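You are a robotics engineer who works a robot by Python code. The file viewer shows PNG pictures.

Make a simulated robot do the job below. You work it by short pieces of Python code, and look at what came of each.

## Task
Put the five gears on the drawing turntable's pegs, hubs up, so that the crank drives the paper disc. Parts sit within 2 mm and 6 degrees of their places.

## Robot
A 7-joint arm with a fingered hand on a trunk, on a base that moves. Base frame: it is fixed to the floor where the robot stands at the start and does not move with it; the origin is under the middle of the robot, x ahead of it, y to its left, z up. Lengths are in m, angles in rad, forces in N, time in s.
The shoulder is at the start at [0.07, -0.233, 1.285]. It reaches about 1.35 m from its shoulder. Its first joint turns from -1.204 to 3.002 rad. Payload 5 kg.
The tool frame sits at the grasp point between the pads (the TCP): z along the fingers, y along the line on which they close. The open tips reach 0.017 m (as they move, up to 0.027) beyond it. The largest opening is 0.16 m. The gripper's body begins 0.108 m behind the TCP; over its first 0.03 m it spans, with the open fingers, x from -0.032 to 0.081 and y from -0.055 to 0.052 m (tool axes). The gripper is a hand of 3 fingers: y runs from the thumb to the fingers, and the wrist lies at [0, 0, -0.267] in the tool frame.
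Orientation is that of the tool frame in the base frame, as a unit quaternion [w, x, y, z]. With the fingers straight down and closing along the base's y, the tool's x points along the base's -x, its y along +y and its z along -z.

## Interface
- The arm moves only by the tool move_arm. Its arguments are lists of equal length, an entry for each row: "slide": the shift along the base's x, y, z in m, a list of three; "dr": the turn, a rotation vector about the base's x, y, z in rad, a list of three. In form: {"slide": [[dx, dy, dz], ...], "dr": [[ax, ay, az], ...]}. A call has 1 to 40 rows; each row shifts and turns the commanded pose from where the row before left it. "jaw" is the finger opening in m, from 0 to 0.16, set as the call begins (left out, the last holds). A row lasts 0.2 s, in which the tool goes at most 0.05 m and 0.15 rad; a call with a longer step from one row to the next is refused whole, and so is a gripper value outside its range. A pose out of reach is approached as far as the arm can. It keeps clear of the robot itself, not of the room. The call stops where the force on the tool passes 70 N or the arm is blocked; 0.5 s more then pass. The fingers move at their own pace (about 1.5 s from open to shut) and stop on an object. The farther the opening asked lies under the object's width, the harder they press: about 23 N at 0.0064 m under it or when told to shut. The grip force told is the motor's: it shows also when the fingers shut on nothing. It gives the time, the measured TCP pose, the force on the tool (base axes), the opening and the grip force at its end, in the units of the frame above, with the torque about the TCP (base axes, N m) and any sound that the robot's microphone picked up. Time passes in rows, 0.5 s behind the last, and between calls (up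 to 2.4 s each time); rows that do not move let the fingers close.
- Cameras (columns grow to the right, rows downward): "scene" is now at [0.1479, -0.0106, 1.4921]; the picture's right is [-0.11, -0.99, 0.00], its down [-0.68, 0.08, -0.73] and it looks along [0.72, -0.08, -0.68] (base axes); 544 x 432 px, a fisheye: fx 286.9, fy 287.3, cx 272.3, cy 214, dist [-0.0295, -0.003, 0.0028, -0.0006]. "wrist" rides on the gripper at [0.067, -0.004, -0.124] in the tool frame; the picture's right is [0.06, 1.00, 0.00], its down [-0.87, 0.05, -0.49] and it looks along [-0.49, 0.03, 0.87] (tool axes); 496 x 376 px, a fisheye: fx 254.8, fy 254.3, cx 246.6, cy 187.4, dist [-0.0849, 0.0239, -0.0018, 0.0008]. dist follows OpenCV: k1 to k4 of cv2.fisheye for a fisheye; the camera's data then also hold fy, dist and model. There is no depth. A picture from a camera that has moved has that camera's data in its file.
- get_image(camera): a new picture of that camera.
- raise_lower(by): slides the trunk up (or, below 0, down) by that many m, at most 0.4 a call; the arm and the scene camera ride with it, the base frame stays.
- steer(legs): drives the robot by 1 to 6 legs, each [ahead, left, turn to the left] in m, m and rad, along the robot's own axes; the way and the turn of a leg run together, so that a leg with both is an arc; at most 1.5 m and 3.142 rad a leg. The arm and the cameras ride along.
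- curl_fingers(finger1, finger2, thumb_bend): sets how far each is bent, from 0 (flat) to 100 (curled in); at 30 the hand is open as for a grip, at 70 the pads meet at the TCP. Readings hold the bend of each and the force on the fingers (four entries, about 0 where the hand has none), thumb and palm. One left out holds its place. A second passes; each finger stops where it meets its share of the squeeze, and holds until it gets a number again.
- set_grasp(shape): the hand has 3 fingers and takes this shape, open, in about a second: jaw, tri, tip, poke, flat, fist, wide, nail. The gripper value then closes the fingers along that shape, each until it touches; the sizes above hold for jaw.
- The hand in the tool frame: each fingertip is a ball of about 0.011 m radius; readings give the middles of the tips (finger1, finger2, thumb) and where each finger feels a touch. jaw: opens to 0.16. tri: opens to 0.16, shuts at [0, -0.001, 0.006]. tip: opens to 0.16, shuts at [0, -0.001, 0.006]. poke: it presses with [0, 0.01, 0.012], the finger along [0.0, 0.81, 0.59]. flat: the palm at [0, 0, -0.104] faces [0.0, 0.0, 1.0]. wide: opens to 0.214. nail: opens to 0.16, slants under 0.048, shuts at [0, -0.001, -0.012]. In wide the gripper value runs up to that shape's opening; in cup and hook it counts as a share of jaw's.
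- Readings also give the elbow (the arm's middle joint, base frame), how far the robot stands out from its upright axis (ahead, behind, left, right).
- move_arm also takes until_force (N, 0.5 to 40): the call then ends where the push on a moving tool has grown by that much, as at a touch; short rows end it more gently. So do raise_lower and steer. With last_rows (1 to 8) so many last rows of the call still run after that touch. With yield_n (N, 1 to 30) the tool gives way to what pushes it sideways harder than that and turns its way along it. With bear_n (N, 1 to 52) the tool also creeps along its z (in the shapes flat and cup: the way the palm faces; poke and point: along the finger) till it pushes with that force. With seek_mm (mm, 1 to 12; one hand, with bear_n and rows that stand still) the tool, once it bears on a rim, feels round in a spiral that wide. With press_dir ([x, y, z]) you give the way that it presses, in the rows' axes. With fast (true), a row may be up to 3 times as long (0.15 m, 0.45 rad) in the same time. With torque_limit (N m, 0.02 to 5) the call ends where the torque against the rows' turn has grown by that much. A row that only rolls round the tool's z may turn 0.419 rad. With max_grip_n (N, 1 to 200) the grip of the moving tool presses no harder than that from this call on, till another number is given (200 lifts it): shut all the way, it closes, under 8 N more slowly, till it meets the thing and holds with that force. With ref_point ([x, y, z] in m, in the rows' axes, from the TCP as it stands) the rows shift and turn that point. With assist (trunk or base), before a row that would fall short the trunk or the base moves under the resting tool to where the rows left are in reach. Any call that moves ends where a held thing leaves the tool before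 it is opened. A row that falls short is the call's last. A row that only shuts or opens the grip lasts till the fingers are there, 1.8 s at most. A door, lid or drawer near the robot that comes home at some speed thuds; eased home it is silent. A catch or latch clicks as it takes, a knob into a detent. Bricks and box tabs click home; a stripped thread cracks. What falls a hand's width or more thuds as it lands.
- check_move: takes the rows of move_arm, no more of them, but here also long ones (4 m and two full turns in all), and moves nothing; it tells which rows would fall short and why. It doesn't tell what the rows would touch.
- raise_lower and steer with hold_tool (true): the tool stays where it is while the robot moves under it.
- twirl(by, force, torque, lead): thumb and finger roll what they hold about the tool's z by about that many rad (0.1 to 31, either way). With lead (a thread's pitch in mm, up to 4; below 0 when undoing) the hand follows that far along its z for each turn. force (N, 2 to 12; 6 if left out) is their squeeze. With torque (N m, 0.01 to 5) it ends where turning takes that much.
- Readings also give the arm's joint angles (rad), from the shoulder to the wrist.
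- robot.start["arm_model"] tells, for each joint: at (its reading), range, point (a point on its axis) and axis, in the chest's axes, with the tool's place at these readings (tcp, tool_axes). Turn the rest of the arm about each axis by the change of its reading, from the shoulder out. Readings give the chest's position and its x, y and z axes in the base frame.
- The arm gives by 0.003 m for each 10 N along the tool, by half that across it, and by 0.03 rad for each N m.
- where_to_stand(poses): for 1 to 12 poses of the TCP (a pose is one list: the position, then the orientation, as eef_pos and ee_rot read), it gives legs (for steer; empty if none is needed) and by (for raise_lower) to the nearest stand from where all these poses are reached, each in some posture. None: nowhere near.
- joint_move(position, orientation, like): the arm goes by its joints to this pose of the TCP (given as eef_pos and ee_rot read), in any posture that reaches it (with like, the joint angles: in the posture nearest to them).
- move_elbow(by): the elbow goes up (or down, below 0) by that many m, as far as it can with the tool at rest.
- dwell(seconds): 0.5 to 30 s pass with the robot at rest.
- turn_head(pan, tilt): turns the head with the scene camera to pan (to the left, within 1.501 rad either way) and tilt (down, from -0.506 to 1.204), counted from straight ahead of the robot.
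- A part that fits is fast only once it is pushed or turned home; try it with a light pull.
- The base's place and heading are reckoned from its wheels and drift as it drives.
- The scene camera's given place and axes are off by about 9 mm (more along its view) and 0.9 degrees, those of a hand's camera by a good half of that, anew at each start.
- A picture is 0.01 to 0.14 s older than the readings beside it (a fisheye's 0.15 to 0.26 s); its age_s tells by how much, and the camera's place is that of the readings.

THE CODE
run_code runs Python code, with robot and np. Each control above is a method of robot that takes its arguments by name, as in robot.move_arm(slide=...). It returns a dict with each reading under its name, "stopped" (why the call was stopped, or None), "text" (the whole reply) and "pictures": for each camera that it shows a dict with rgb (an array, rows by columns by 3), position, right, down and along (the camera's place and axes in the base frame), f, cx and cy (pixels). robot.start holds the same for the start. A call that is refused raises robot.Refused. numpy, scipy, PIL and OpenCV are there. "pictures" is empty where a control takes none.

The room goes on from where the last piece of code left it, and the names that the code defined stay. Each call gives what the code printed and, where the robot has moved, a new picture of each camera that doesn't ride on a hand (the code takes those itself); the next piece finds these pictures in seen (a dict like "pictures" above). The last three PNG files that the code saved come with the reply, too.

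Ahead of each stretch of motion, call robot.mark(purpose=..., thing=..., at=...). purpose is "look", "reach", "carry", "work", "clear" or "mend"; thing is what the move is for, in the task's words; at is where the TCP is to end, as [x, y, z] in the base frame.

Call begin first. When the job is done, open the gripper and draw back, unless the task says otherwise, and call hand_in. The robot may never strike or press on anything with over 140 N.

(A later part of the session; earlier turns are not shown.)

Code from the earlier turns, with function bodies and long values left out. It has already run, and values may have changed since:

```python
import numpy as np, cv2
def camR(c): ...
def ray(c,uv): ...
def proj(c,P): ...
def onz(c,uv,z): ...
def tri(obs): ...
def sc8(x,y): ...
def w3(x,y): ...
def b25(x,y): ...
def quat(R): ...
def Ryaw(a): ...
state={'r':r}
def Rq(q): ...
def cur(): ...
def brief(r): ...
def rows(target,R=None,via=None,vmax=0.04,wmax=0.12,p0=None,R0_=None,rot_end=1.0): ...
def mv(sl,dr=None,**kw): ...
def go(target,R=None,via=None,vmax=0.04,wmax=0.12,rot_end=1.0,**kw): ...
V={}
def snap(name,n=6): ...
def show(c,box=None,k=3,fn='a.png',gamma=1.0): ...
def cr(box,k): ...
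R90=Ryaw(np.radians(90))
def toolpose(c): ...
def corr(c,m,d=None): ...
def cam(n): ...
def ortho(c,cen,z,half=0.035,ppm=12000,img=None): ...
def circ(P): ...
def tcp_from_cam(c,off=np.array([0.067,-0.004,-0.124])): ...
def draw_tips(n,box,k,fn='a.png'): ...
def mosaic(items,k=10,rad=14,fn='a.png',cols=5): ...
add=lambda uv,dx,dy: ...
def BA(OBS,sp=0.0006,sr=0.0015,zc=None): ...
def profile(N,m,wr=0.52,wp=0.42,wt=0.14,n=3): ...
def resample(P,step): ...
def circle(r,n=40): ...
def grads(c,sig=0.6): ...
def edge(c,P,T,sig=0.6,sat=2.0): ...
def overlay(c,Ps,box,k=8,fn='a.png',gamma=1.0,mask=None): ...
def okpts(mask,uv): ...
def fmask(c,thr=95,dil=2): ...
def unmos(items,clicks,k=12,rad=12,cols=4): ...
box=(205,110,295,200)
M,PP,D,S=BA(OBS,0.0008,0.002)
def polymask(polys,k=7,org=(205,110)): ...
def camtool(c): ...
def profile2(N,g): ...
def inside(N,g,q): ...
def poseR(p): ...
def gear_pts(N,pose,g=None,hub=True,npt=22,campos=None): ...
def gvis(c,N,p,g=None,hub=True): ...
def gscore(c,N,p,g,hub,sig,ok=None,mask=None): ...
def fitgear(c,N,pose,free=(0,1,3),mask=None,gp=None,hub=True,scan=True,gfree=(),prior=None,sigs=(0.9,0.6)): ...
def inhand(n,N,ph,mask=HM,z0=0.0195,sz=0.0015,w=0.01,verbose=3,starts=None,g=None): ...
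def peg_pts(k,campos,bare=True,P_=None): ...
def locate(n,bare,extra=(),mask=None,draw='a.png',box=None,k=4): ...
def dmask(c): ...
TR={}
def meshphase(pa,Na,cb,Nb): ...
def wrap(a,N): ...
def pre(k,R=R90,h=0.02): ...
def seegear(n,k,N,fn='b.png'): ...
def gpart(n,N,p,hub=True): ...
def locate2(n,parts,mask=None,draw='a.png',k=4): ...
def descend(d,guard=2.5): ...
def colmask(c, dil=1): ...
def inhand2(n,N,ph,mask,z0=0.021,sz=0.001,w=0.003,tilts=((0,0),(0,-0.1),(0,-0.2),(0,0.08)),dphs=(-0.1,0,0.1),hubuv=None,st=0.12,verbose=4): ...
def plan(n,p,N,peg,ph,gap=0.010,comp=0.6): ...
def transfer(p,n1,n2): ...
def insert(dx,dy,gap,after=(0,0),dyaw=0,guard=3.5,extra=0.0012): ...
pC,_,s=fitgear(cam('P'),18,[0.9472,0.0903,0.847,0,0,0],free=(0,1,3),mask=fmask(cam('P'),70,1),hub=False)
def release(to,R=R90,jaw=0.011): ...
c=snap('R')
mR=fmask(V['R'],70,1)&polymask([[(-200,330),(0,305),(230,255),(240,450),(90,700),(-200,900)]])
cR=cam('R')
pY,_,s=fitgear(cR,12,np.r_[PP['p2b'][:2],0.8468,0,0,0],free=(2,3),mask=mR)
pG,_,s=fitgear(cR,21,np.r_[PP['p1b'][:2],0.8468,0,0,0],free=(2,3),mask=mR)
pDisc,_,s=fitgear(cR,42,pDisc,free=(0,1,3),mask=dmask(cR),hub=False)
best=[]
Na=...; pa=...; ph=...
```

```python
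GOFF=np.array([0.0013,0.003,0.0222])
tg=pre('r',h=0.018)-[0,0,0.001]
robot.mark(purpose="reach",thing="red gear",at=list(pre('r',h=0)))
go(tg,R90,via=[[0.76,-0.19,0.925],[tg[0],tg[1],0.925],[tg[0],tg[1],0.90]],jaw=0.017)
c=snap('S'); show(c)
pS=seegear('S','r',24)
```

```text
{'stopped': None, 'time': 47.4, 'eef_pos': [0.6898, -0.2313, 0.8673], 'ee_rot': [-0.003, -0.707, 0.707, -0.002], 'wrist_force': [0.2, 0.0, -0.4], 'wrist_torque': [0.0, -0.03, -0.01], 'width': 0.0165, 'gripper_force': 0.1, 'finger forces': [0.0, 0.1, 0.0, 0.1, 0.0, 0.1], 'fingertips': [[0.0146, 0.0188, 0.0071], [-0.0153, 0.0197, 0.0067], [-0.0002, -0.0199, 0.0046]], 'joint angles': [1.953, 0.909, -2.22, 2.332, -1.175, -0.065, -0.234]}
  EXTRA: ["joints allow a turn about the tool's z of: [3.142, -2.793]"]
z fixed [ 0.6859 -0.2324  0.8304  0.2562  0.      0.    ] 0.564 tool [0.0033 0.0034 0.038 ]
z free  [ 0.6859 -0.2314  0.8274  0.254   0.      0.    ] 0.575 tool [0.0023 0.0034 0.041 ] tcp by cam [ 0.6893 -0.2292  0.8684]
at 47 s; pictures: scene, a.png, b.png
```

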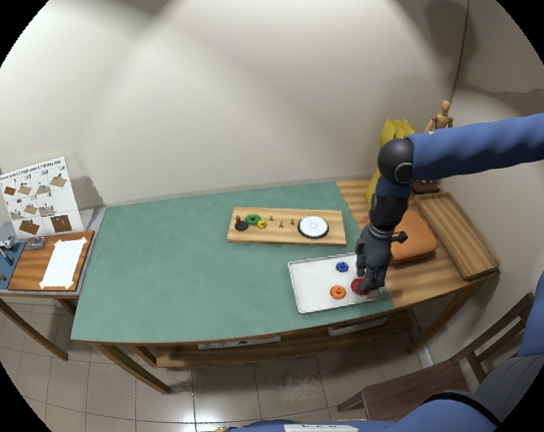

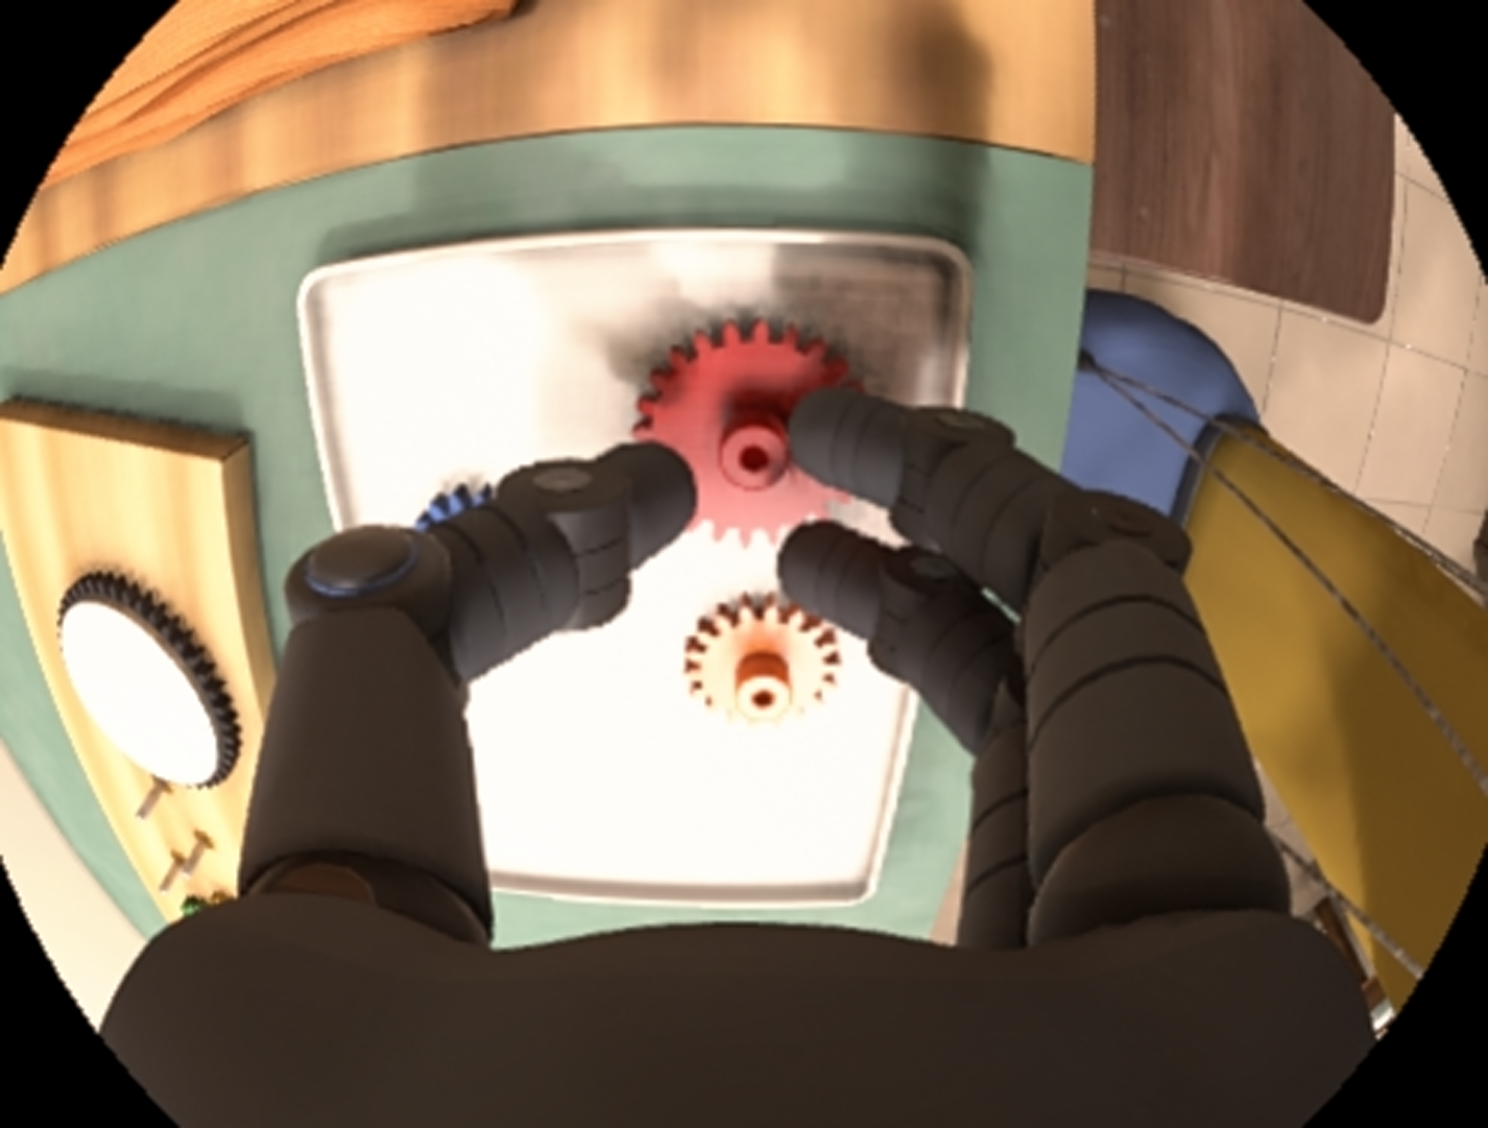

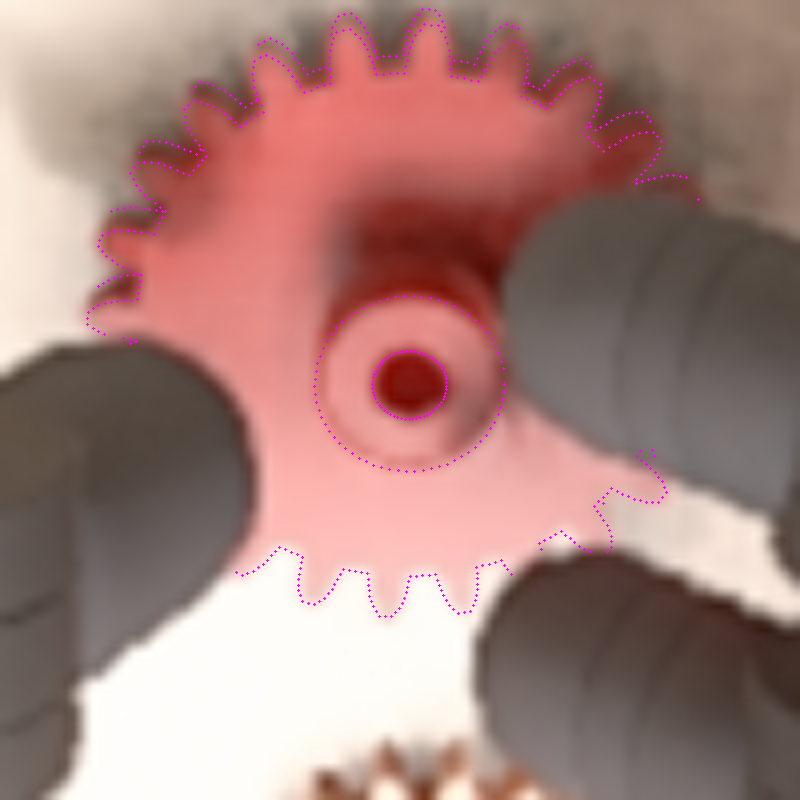

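```python
TR['r']=pS[0]
robot.mark(purpose="reach",thing="red gear",at=[0.6893,-0.2325,0.851])
r=mv([[-0.0002,-0.0007,-0.004]]*2+[[0,0,-0.004],[0,0,-0.0025]]+[[0,0,-0.001]]*6,until_force=2.0)
c=snap('T'); show(c,(170,100,340,220),8,'a.png')
pT=seegear('T','r',24)
```

```text
{'stopped': "stopped in row 9: the force on the tool changed by as much as was asked; the commanded pose now lies on the row's line, as far along as the tool got", 'time': 49.6, 'eef_pos': [0.6883, -0.2313, 0.8507], 'ee_rot': [-0.003, -0.707, 0.707, -0.002], 'wrist_force': [-0.6, -0.5, 1.5], 'wrist_torque': [0.02, -0.05, 0.01], 'width': 0.0169, 'gripper_force': 0.1, 'finger forces': [0.0, 0.0, 0.0, 0.0, 1.0, 0.0], 'fingertips': [[0.0146, 0.0188, 0.0071], [-0.0153, 0.0197, 0.0067], [-0.0002, -0.0199, 0.0046]], 'joint angles': [1.92, 0.908, -2.225, 2.321, -1.162, -0.094, -0.243]}
  EXTRA: ['touch: [-, -, [-0.0058, -0.0234, 0.0194]]', "joints allow a turn about the tool's z of: [3.142, -2.618]", "stopped in row 9: the force on the tool changed by as much as was asked; the commanded pose now lies on the row's line, as far along as the tool got"]
z fixed [ 0.6848 -0.2323  0.8304 -0.0059  0.      0.    ] 0.601 tool [0.0018 0.0027 0.022 ]
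z free  [ 0.6848 -0.2318  0.8292 -0.0064  0.      0.    ] 0.604 tool [0.0013 0.0027 0.0232] tcp by cam [ 0.6876 -0.2305  0.8524]
at 50 s; pictures: scene, a.png, b.png
```

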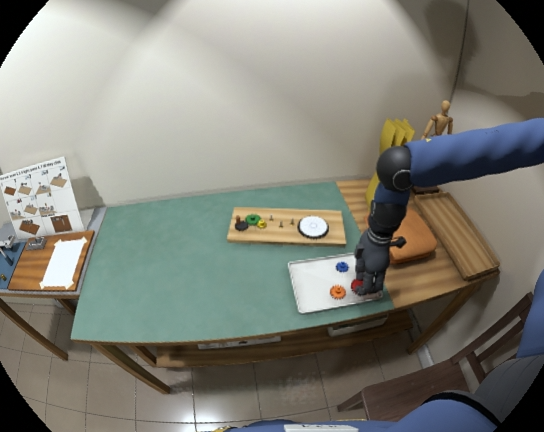

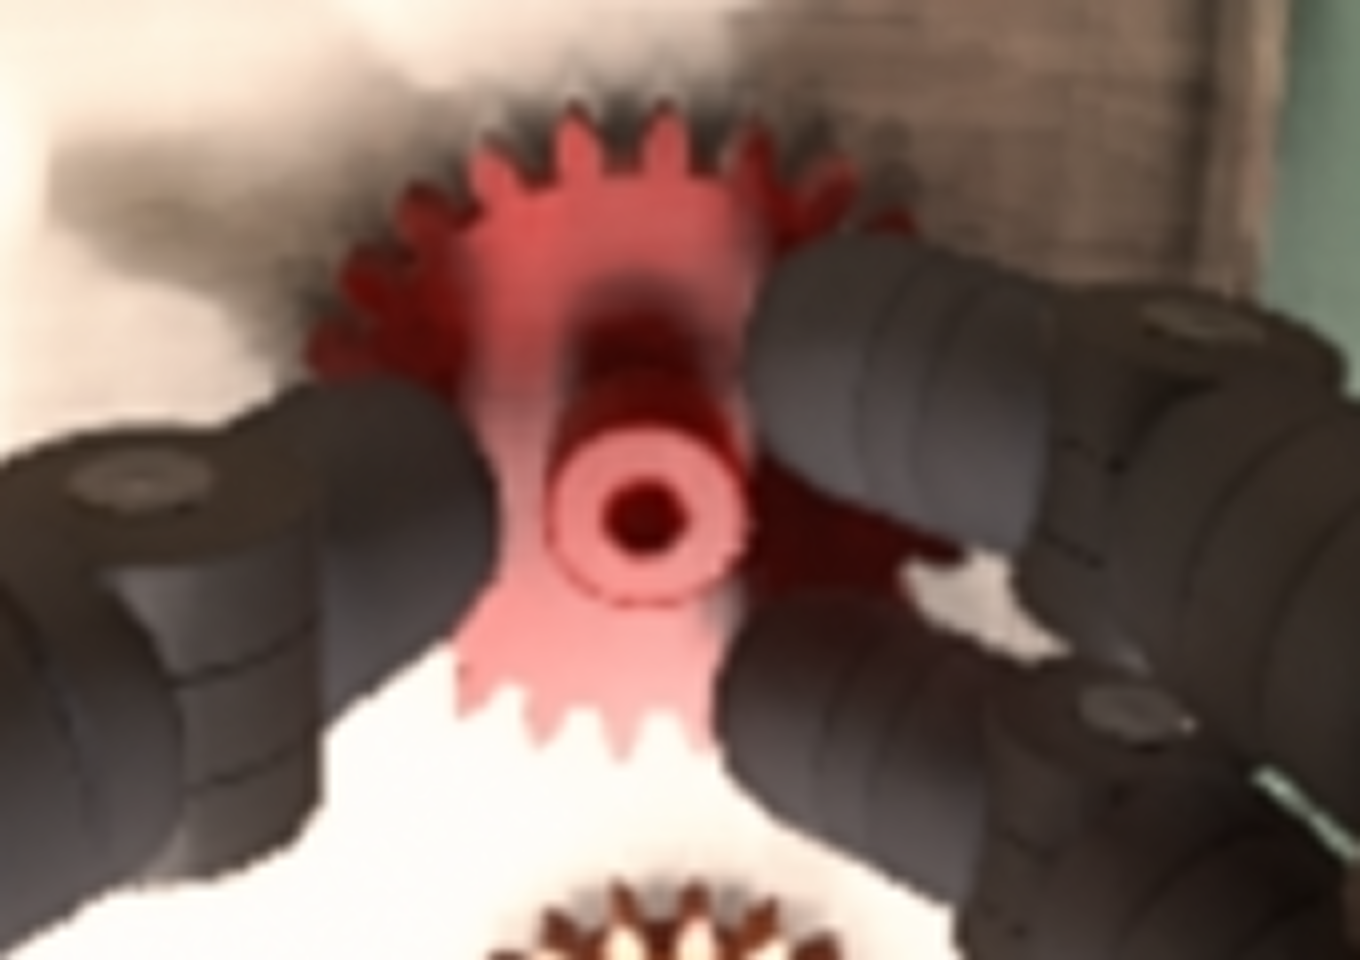

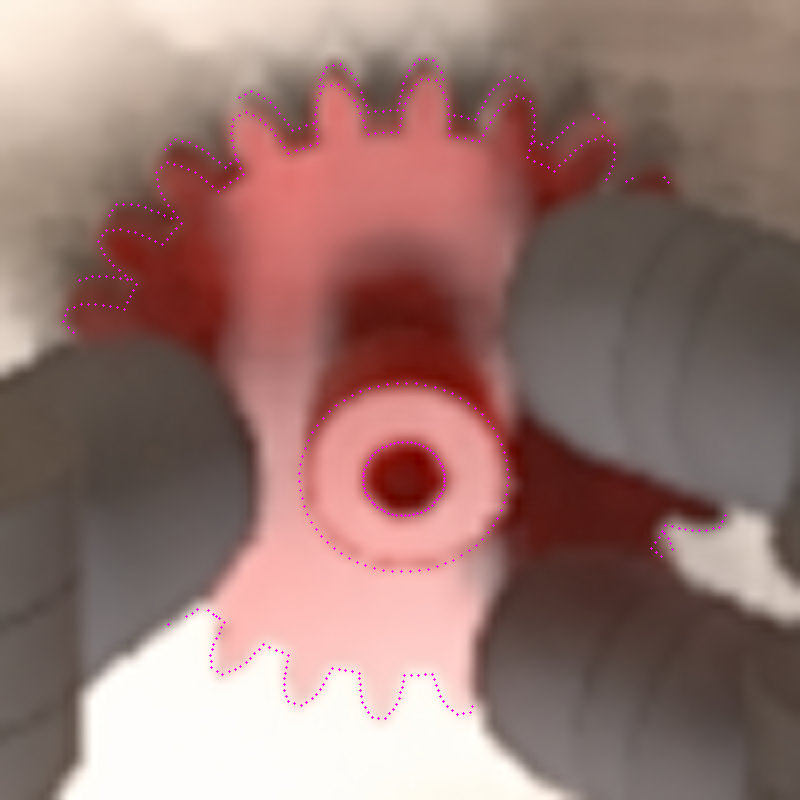

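```python
mv([[0,-0.0012,0.0006]]+[[0,0,0]]*4,jaw=0.0,max_grip_n=10)
robot.mark(purpose="carry",thing="red gear",at=[0.6883,-0.2325,0.862])
if state['r']['width']>0.001:
    mv([[0,0,0.001],[0,0,0.003],[0,0,0.006]])
c=snap('U'); show(c,(170,100,340,220),8,'a.png')
```

```text
{'stopped': None, 'time': 51.1, 'eef_pos': [0.689, -0.2324, 0.8526], 'ee_rot': [0.003, 0.707, -0.707, 0.002], 'wrist_force': [0.9, 0.1, 2.8], 'wrist_torque': [0.03, 0.01, -0.05], 'width': 0.0002, 'gripper_force': 7.1, 'finger forces': [3.5, 6.4, 0.0, 0.0, 6.2, 0.0], 'fingertips': [[0.0148, 0.0064, 0.0055], [-0.0151, 0.0111, 0.0057], [0.0, -0.0102, 0.0035]], 'joint angles': [1.923, 0.911, -2.225, 2.321, -1.164, -0.091, -0.246]}
  EXTRA: ['mean force: [0.16, -0.05, 0.59]', 'touch: [[0.0072, 0.0059, 0.0092], [-0.0085, 0.008, 0.0092], [-0.0022, -0.0017, 0.0087]]', "joints allow a turn about the tool's z of: [3.142, -2.618]"]
at 51 s; pictures: scene, a.png
```

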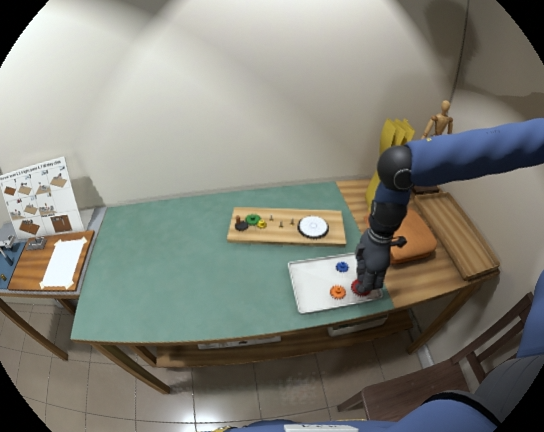

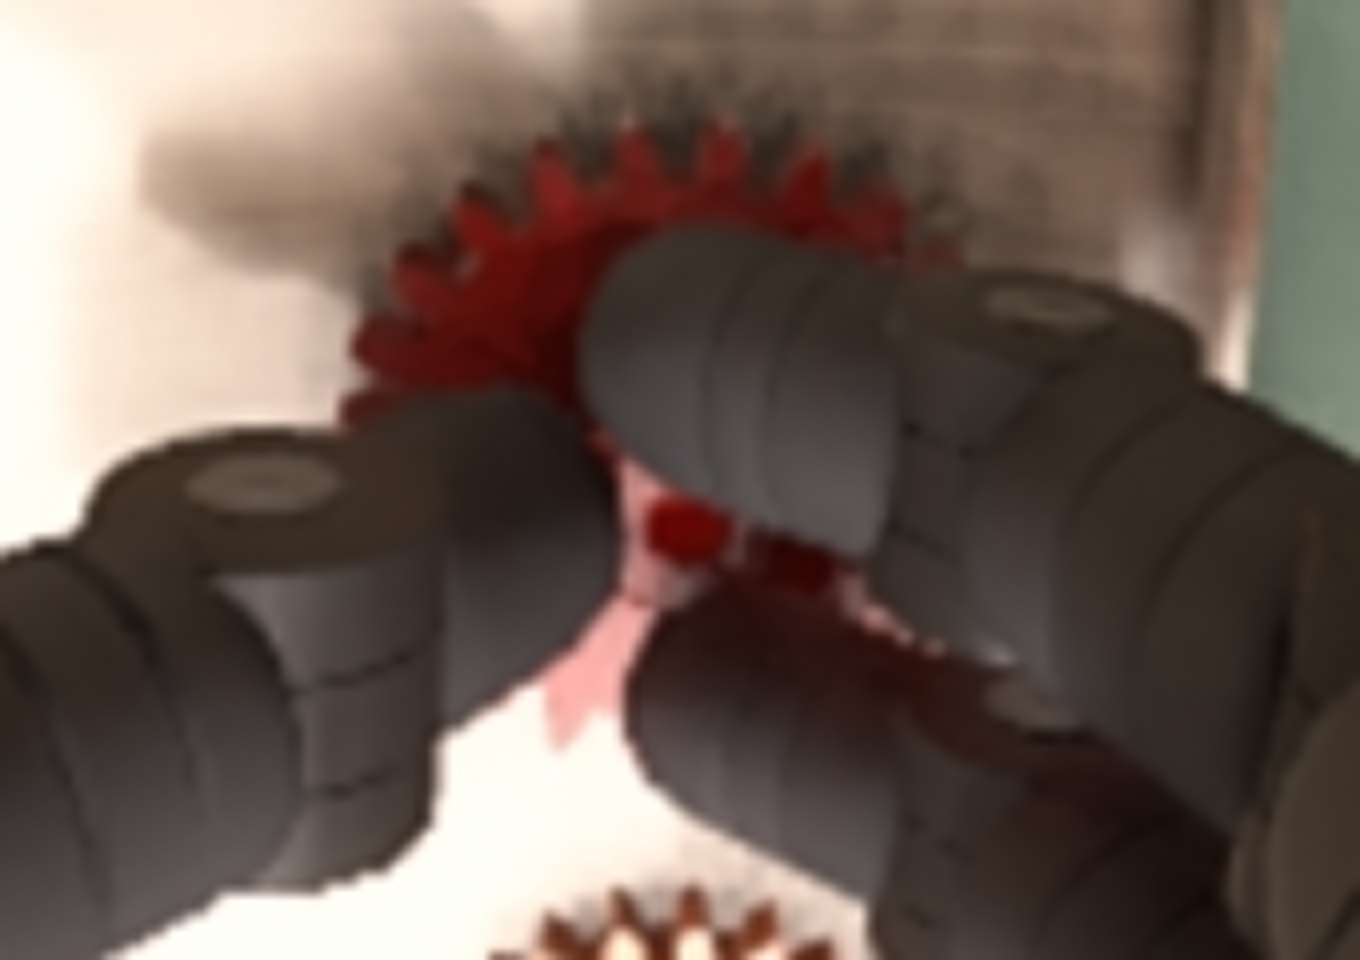

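```python
robot.mark(purpose="mend",thing="red gear",at=[0.6875,-0.2322,0.8505])
r=mv([[-0.0008,0.0002,0],[-0.0007,0.0002,-0.0007],[0,0,-0.0007],[0,0,-0.0007],[0,0,-0.0004]],jaw=0.010,until_force=2.5)
c=snap('U2'); show(c,(170,100,340,220),8,'a.png')
pT=seegear('U2','r',24)
```

```text
{'stopped': "stopped in row 1: the force on the tool changed by as much as was asked; the commanded pose now lies on the row's line, as far along as the tool got", 'time': 51.8, 'eef_pos': [0.6901, -0.2308, 0.8551], 'ee_rot': [-0.003, -0.707, 0.707, -0.001], 'wrist_force': [1.6, 0.8, 9.9], 'wrist_torque': [-0.02, 0.1, 0.0], 'width': 0.009, 'gripper_force': 0.0, 'finger forces': [5.9, 6.8, 0.0, 0.0, 0.1, 0.1], 'fingertips': [[0.0155, 0.0118, 0.005], [-0.0152, 0.0109, 0.0056], [0.0002, -0.0158, 0.0054]], 'joint angles': [1.925, 0.911, -2.224, 2.321, -1.166, -0.087, -0.246]}
  EXTRA: ['touch: [[0.0083, 0.011, 0.0114], [-0.0071, 0.0121, 0.0107], -]', "joints allow a turn about the tool's z of: [3.142, -2.618]", "stopped in row 1: the force on the tool changed by as much as was asked; the commanded pose now lies on the row's line, as far along as the tool got"]
z fixed [ 0.6845 -0.2339  0.8304  0.1851  0.      0.    ] 0.248 tool [0.0039 0.0045 0.027 ]
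z free  [ 0.6842 -0.2291  0.8176  0.1805  0.      0.    ] 0.273 tool [-0.0009  0.0048  0.0398] tcp by cam [ 0.6891 -0.2302  0.8574]
at 52 s; pictures: scene, a.png, b.png
```

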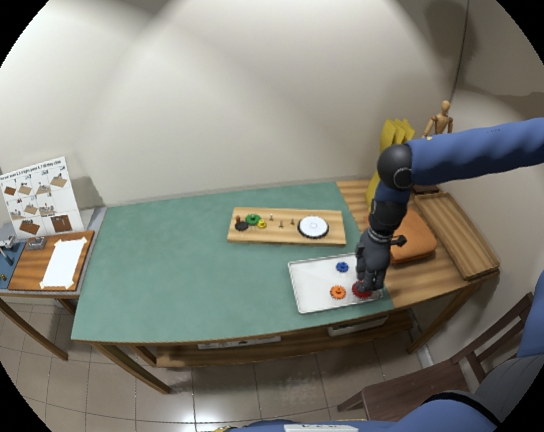

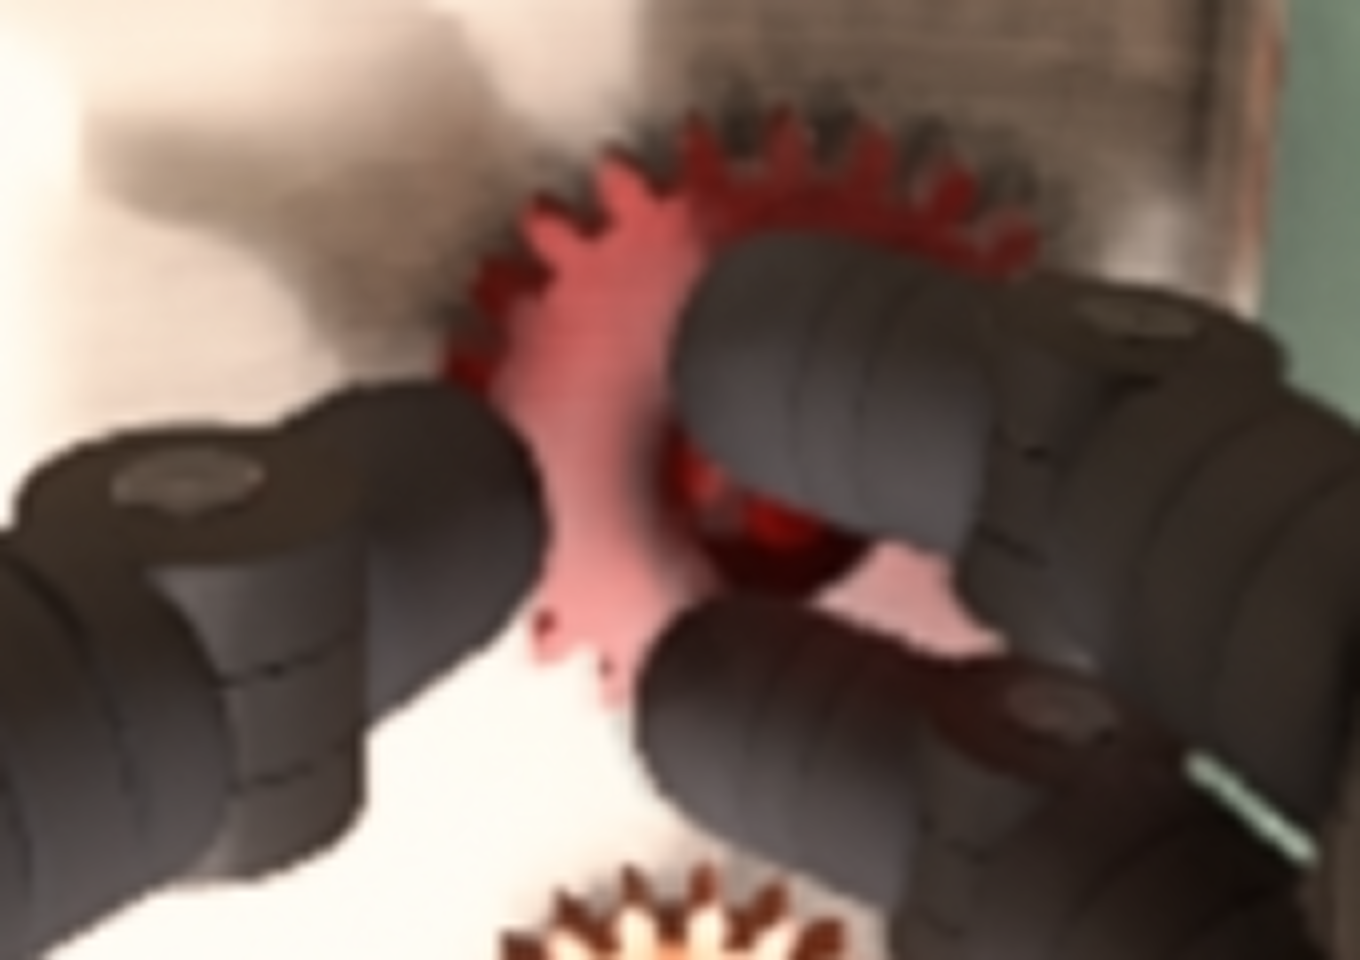

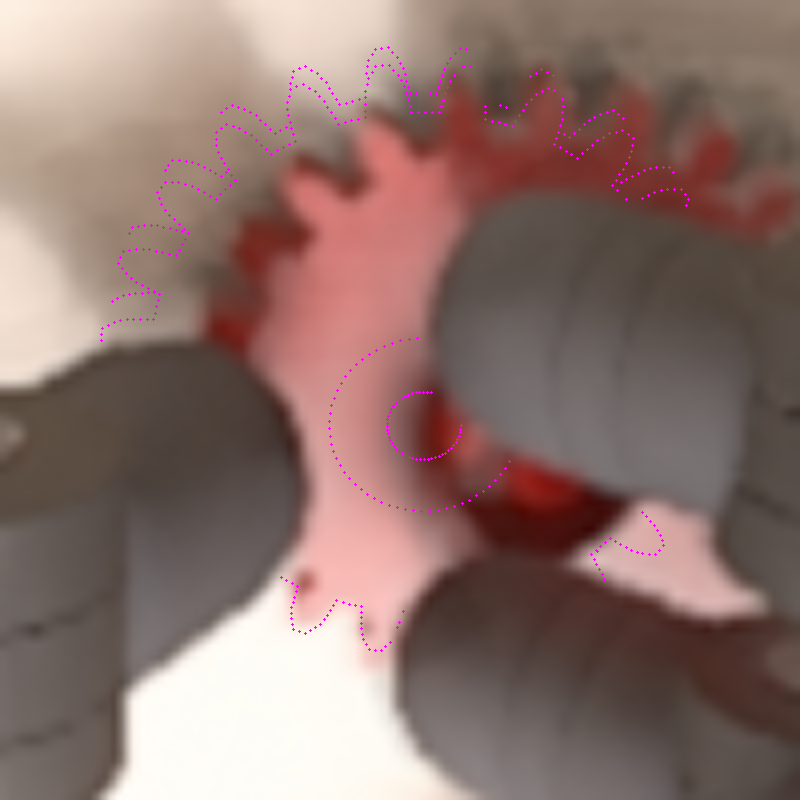

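```python
robot.mark(purpose="mend",thing="red gear",at=[0.687,-0.232,0.859])
r=mv([[0,0,0.003],[0,0,0.003],[-0.001,0,0.002]])
c=snap('U3'); show(c,(170,100,340,220),8,'a.png')
TR['r']=TR['r']+[-0.009,0,0,0,0,0]
pT=seegear('U3','r',24)
```

```text
{'stopped': None, 'time': 53.2, 'eef_pos': [0.6888, -0.2327, 0.8592], 'ee_rot': [-0.003, -0.706, 0.708, -0.002], 'wrist_force': [-0.2, 0.6, 0.1], 'wrist_torque': [0.01, 0.05, -0.01], 'width': 0.0086, 'gripper_force': 0.1, 'finger forces': [0.0, 0.0, 0.1, 0.0, 0.0, 0.0], 'fingertips': [[0.0147, 0.0185, 0.0073], [-0.0156, 0.0201, 0.0069], [0.0001, -0.0167, 0.0049]], 'joint angles': [1.934, 0.915, -2.218, 2.328, -1.173, -0.08, -0.241]}
  EXTRA: ["joints allow a turn about the tool's z of: [3.142, -2.618]"]
z fixed [ 0.6671 -0.2317  0.8304  0.1085  0.      0.    ] 0.529 tool [0.0011 0.0203 0.0305]
z free  [ 0.6671 -0.2312  0.8295  0.1021  0.      0.    ] 0.536 tool [0.0007 0.0203 0.0314] tcp by cam [ 0.6875 -0.2307  0.8608]
at 53 s; pictures: scene, a.png, b.png
```

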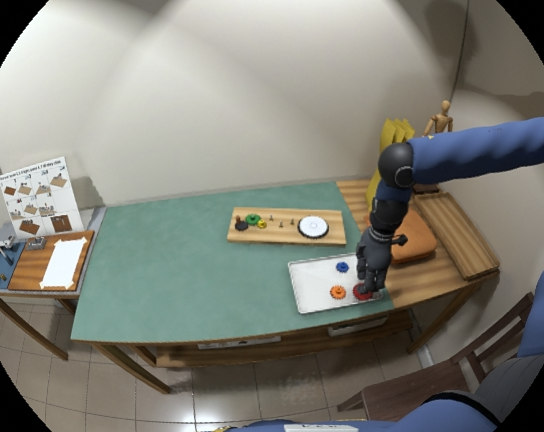

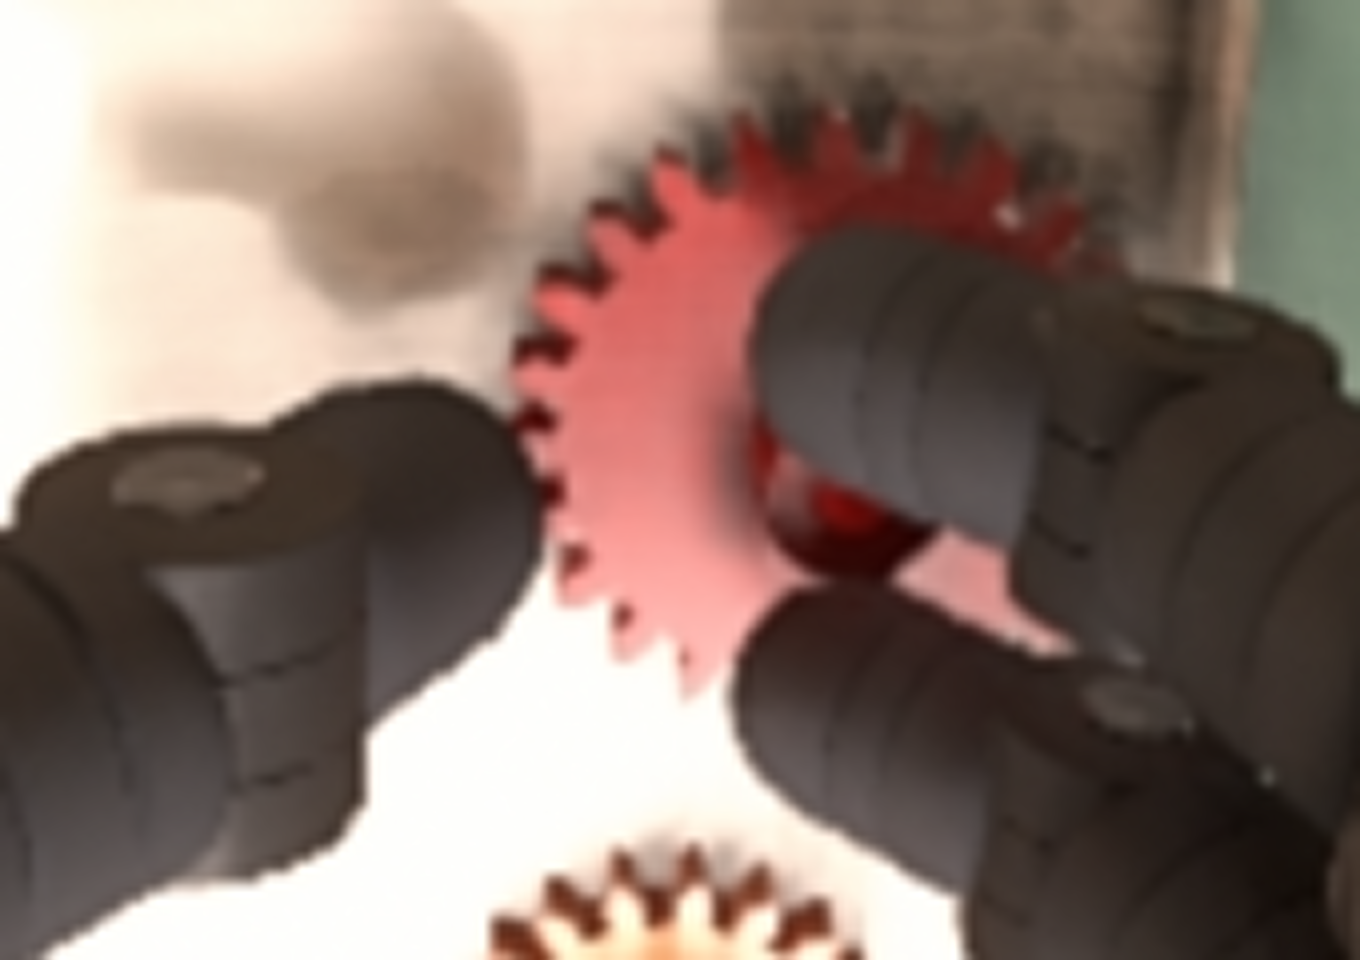

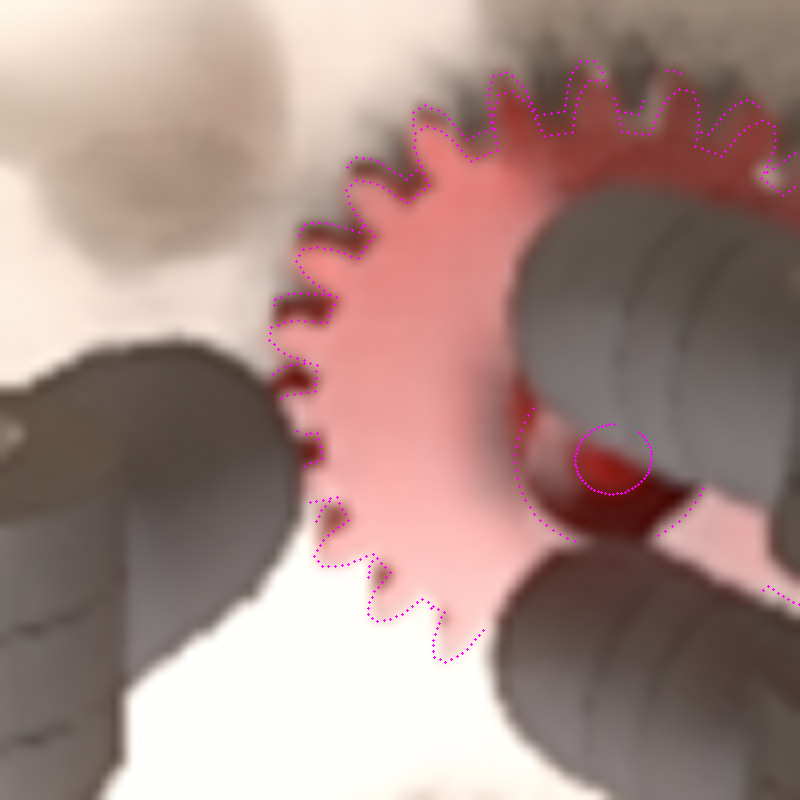

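```python
TR['r']=pT[0]
robot.mark(purpose="mend",thing="red gear",at=[0.6715,-0.2327,0.8505])
r=mv([[-0.004,0,0],[-0.006,0,0],[-0.005,0,-0.0005],[-0.0023,0,-0.002],[0,0,-0.002],[0,0,-0.0015]]+[[0,0,-0.001]]*6,jaw=0.017,until_force=2.0)
c=snap('T2'); show(c,(170,100,340,220),8,'a.png')
pT=seegear('T2','r',24)
```

```text
{'stopped': "stopped in row 11: the force on the tool changed by as much as was asked; the commanded pose now lies on the row's line, as far along as the tool got", 'time': 55.8, 'eef_pos': [0.6696, -0.232, 0.8514], 'ee_rot': [-0.003, -0.707, 0.707, -0.003], 'wrist_force': [0.5, -1.1, 0.9], 'wrist_torque': [-0.03, -0.03, 0.02], 'width': 0.0166, 'gripper_force': 0.0, 'finger forces': [0.0, 0.0, 0.0, 0.0, 2.0, 0.0], 'fingertips': [[0.0157, 0.0191, 0.0065], [-0.0149, 0.0187, 0.0063], [0.0002, -0.0204, 0.0044]], 'joint angles': [1.915, 0.923, -2.22, 2.36, -1.173, -0.113, -0.222]}
  EXTRA: ['touch: [-, -, [-0.0009, -0.0217, 0.0193]]', "joints allow a turn about the tool's z of: [3.142, -2.793]", "stopped in row 11: the force on the tool changed by as much as was asked; the commanded pose now lies on the row's line, as far along as the tool got"]
z fixed [ 0.6665 -0.2326  0.8304  0.1036  0.      0.    ] 0.589 tool [0.002  0.0029 0.0214]
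z free  [ 0.6665 -0.2317  0.8282  0.1027  0.      0.    ] 0.596 tool [0.0011 0.003  0.0237] tcp by cam [ 0.6695 -0.2307  0.8518]
at 56 s; pictures: scene, a.png, b.png
```

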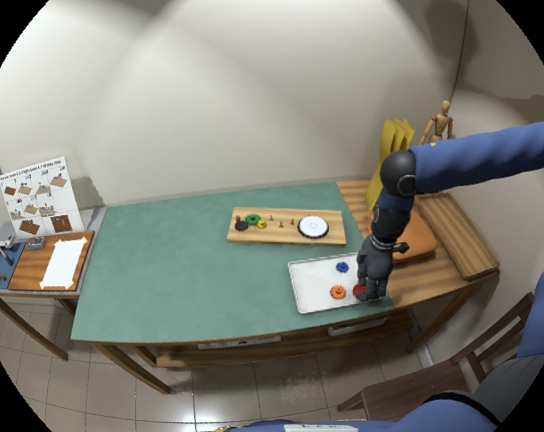

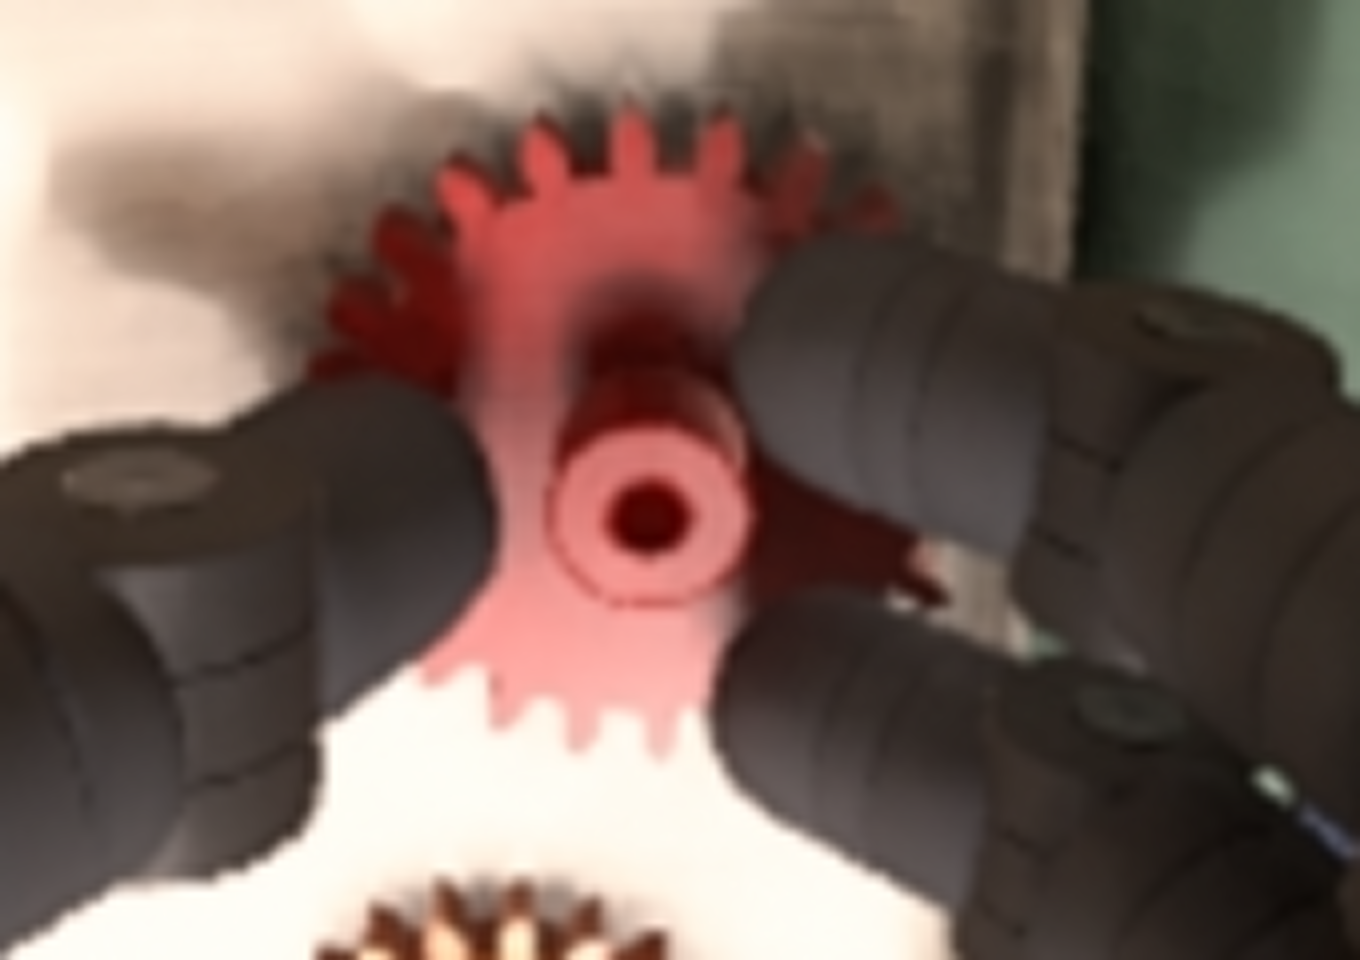

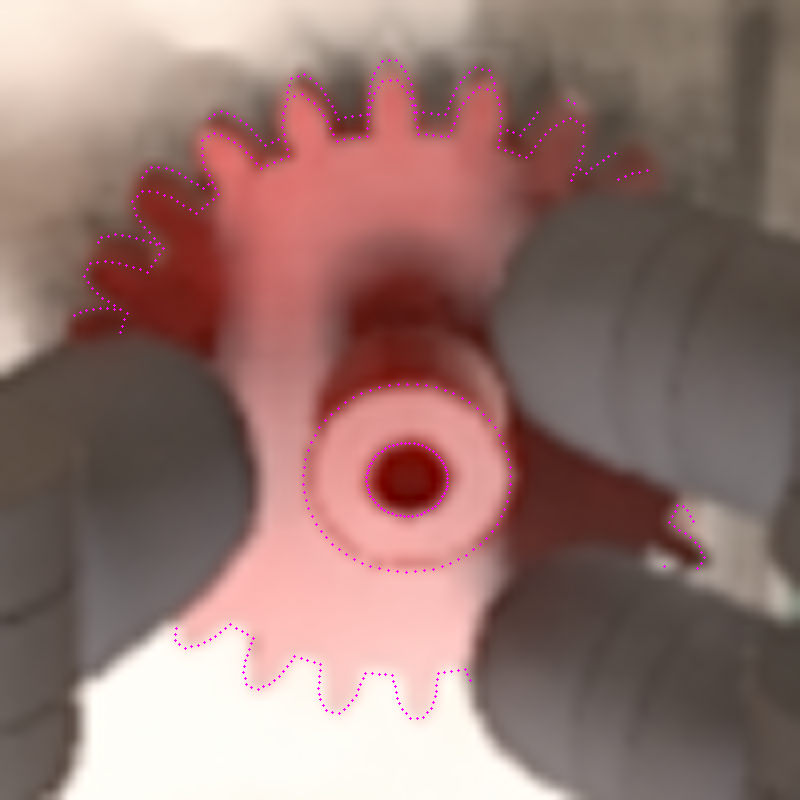

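```python
robot.mark(purpose="reach",thing="red gear",at=[0.6696,-0.2325,0.8505])
mv([[0,-0.0005,-0.0006]]+[[0,0,0]]*4,jaw=0.0,max_grip_n=10)
c=snap('U4'); show(c,(170,100,340,220),8,'a.png')
```

```text
{'stopped': None, 'time': 57.5, 'eef_pos': [0.6712, -0.2325, 0.8511], 'ee_rot': [-0.003, -0.707, 0.707, -0.002], 'wrist_force': [-0.6, -0.1, 1.3], 'wrist_torque': [-0.03, 0.0, -0.03], 'width': 0.0023, 'gripper_force': 6.8, 'finger forces': [3.6, 7.2, 0.1, 0.0, 6.9, 0.0], 'fingertips': [[0.0156, 0.0068, 0.0045], [-0.0151, 0.0096, 0.0057], [-0.0003, -0.0123, 0.0042]], 'joint angles': [1.915, 0.925, -2.22, 2.358, -1.173, -0.113, -0.223]}
  EXTRA: ['mean force: [0.06, 0.17, 0.5]', 'touch: [[0.0069, 0.0058, 0.0067], [-0.0081, 0.0072, 0.0065], [-0.0016, -0.0031, 0.007]]', "joints allow a turn about the tool's z of: [3.142, -2.793]"]
at 58 s; pictures: scene, a.png
```

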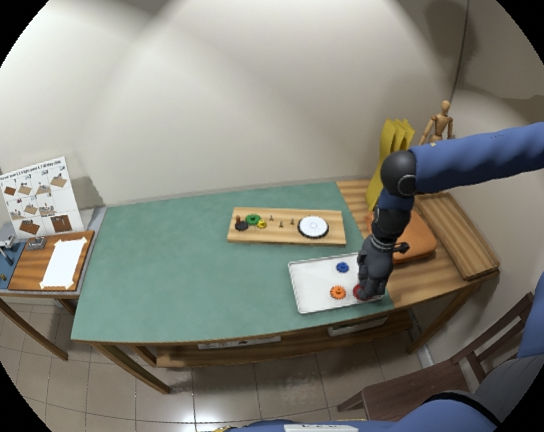

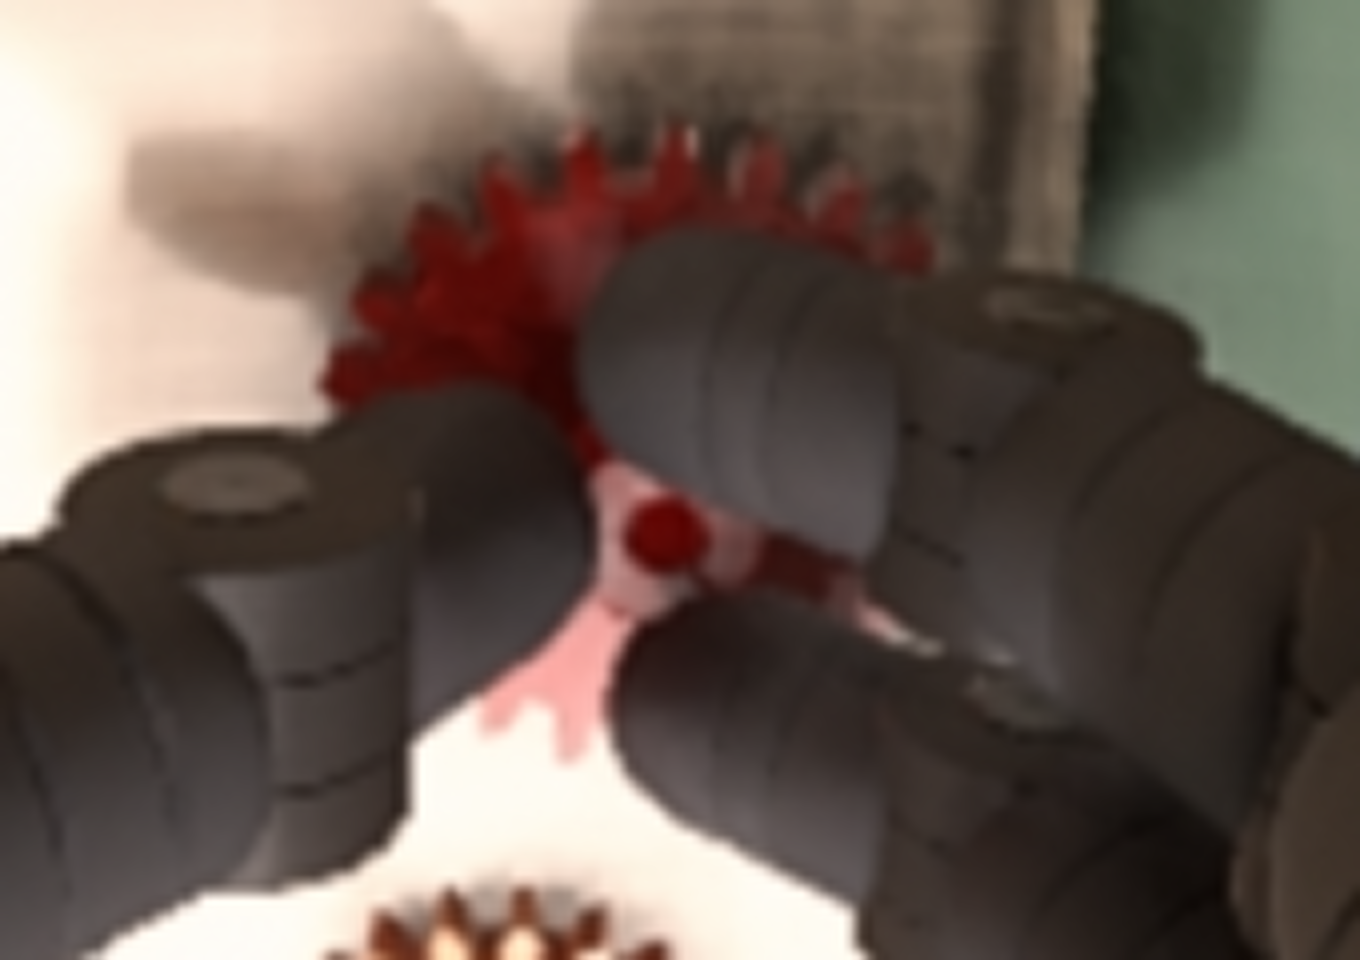

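```python
robot.mark(purpose="carry",thing="red gear",at=[0.671,-0.2325,0.865])
mv([[0,0,0.001],[0.0005,0,0.003],[0.001,0,0.006],[0.001,0,0.004]],max_grip_n=7.5)
c=snap('W'); show(c,box,11,'a.png',0.55)
```

```text
{'stopped': 'stopped in row 4: the held thing left the tool; the commanded pose is now the measured one', 'time': 59.0, 'eef_pos': [0.6709, -0.2338, 0.8619], 'ee_rot': [-0.003, -0.707, 0.707, -0.002], 'wrist_force': [-0.6, -0.3, -0.4], 'wrist_torque': [0.04, 0.02, -0.01], 'width': 0.0, 'gripper_force': 5.4, 'finger forces': [0.0, 0.0, 0.1, 0.0, 0.1, 0.0], 'fingertips': [[0.0153, 0.0056, 0.0053], [-0.0152, 0.0071, 0.0047], [-0.001, -0.0084, 0.0034]], 'joint angles': [1.93, 0.93, -2.21, 2.363, -1.187, -0.093, -0.22]}
  EXTRA: ["joints allow a turn about the tool's z of: [3.142, -2.793]", 'stopped in row 4: the held thing left the tool; the commanded pose is now the measured one']
at 59 s; pictures: scene, a.png
```

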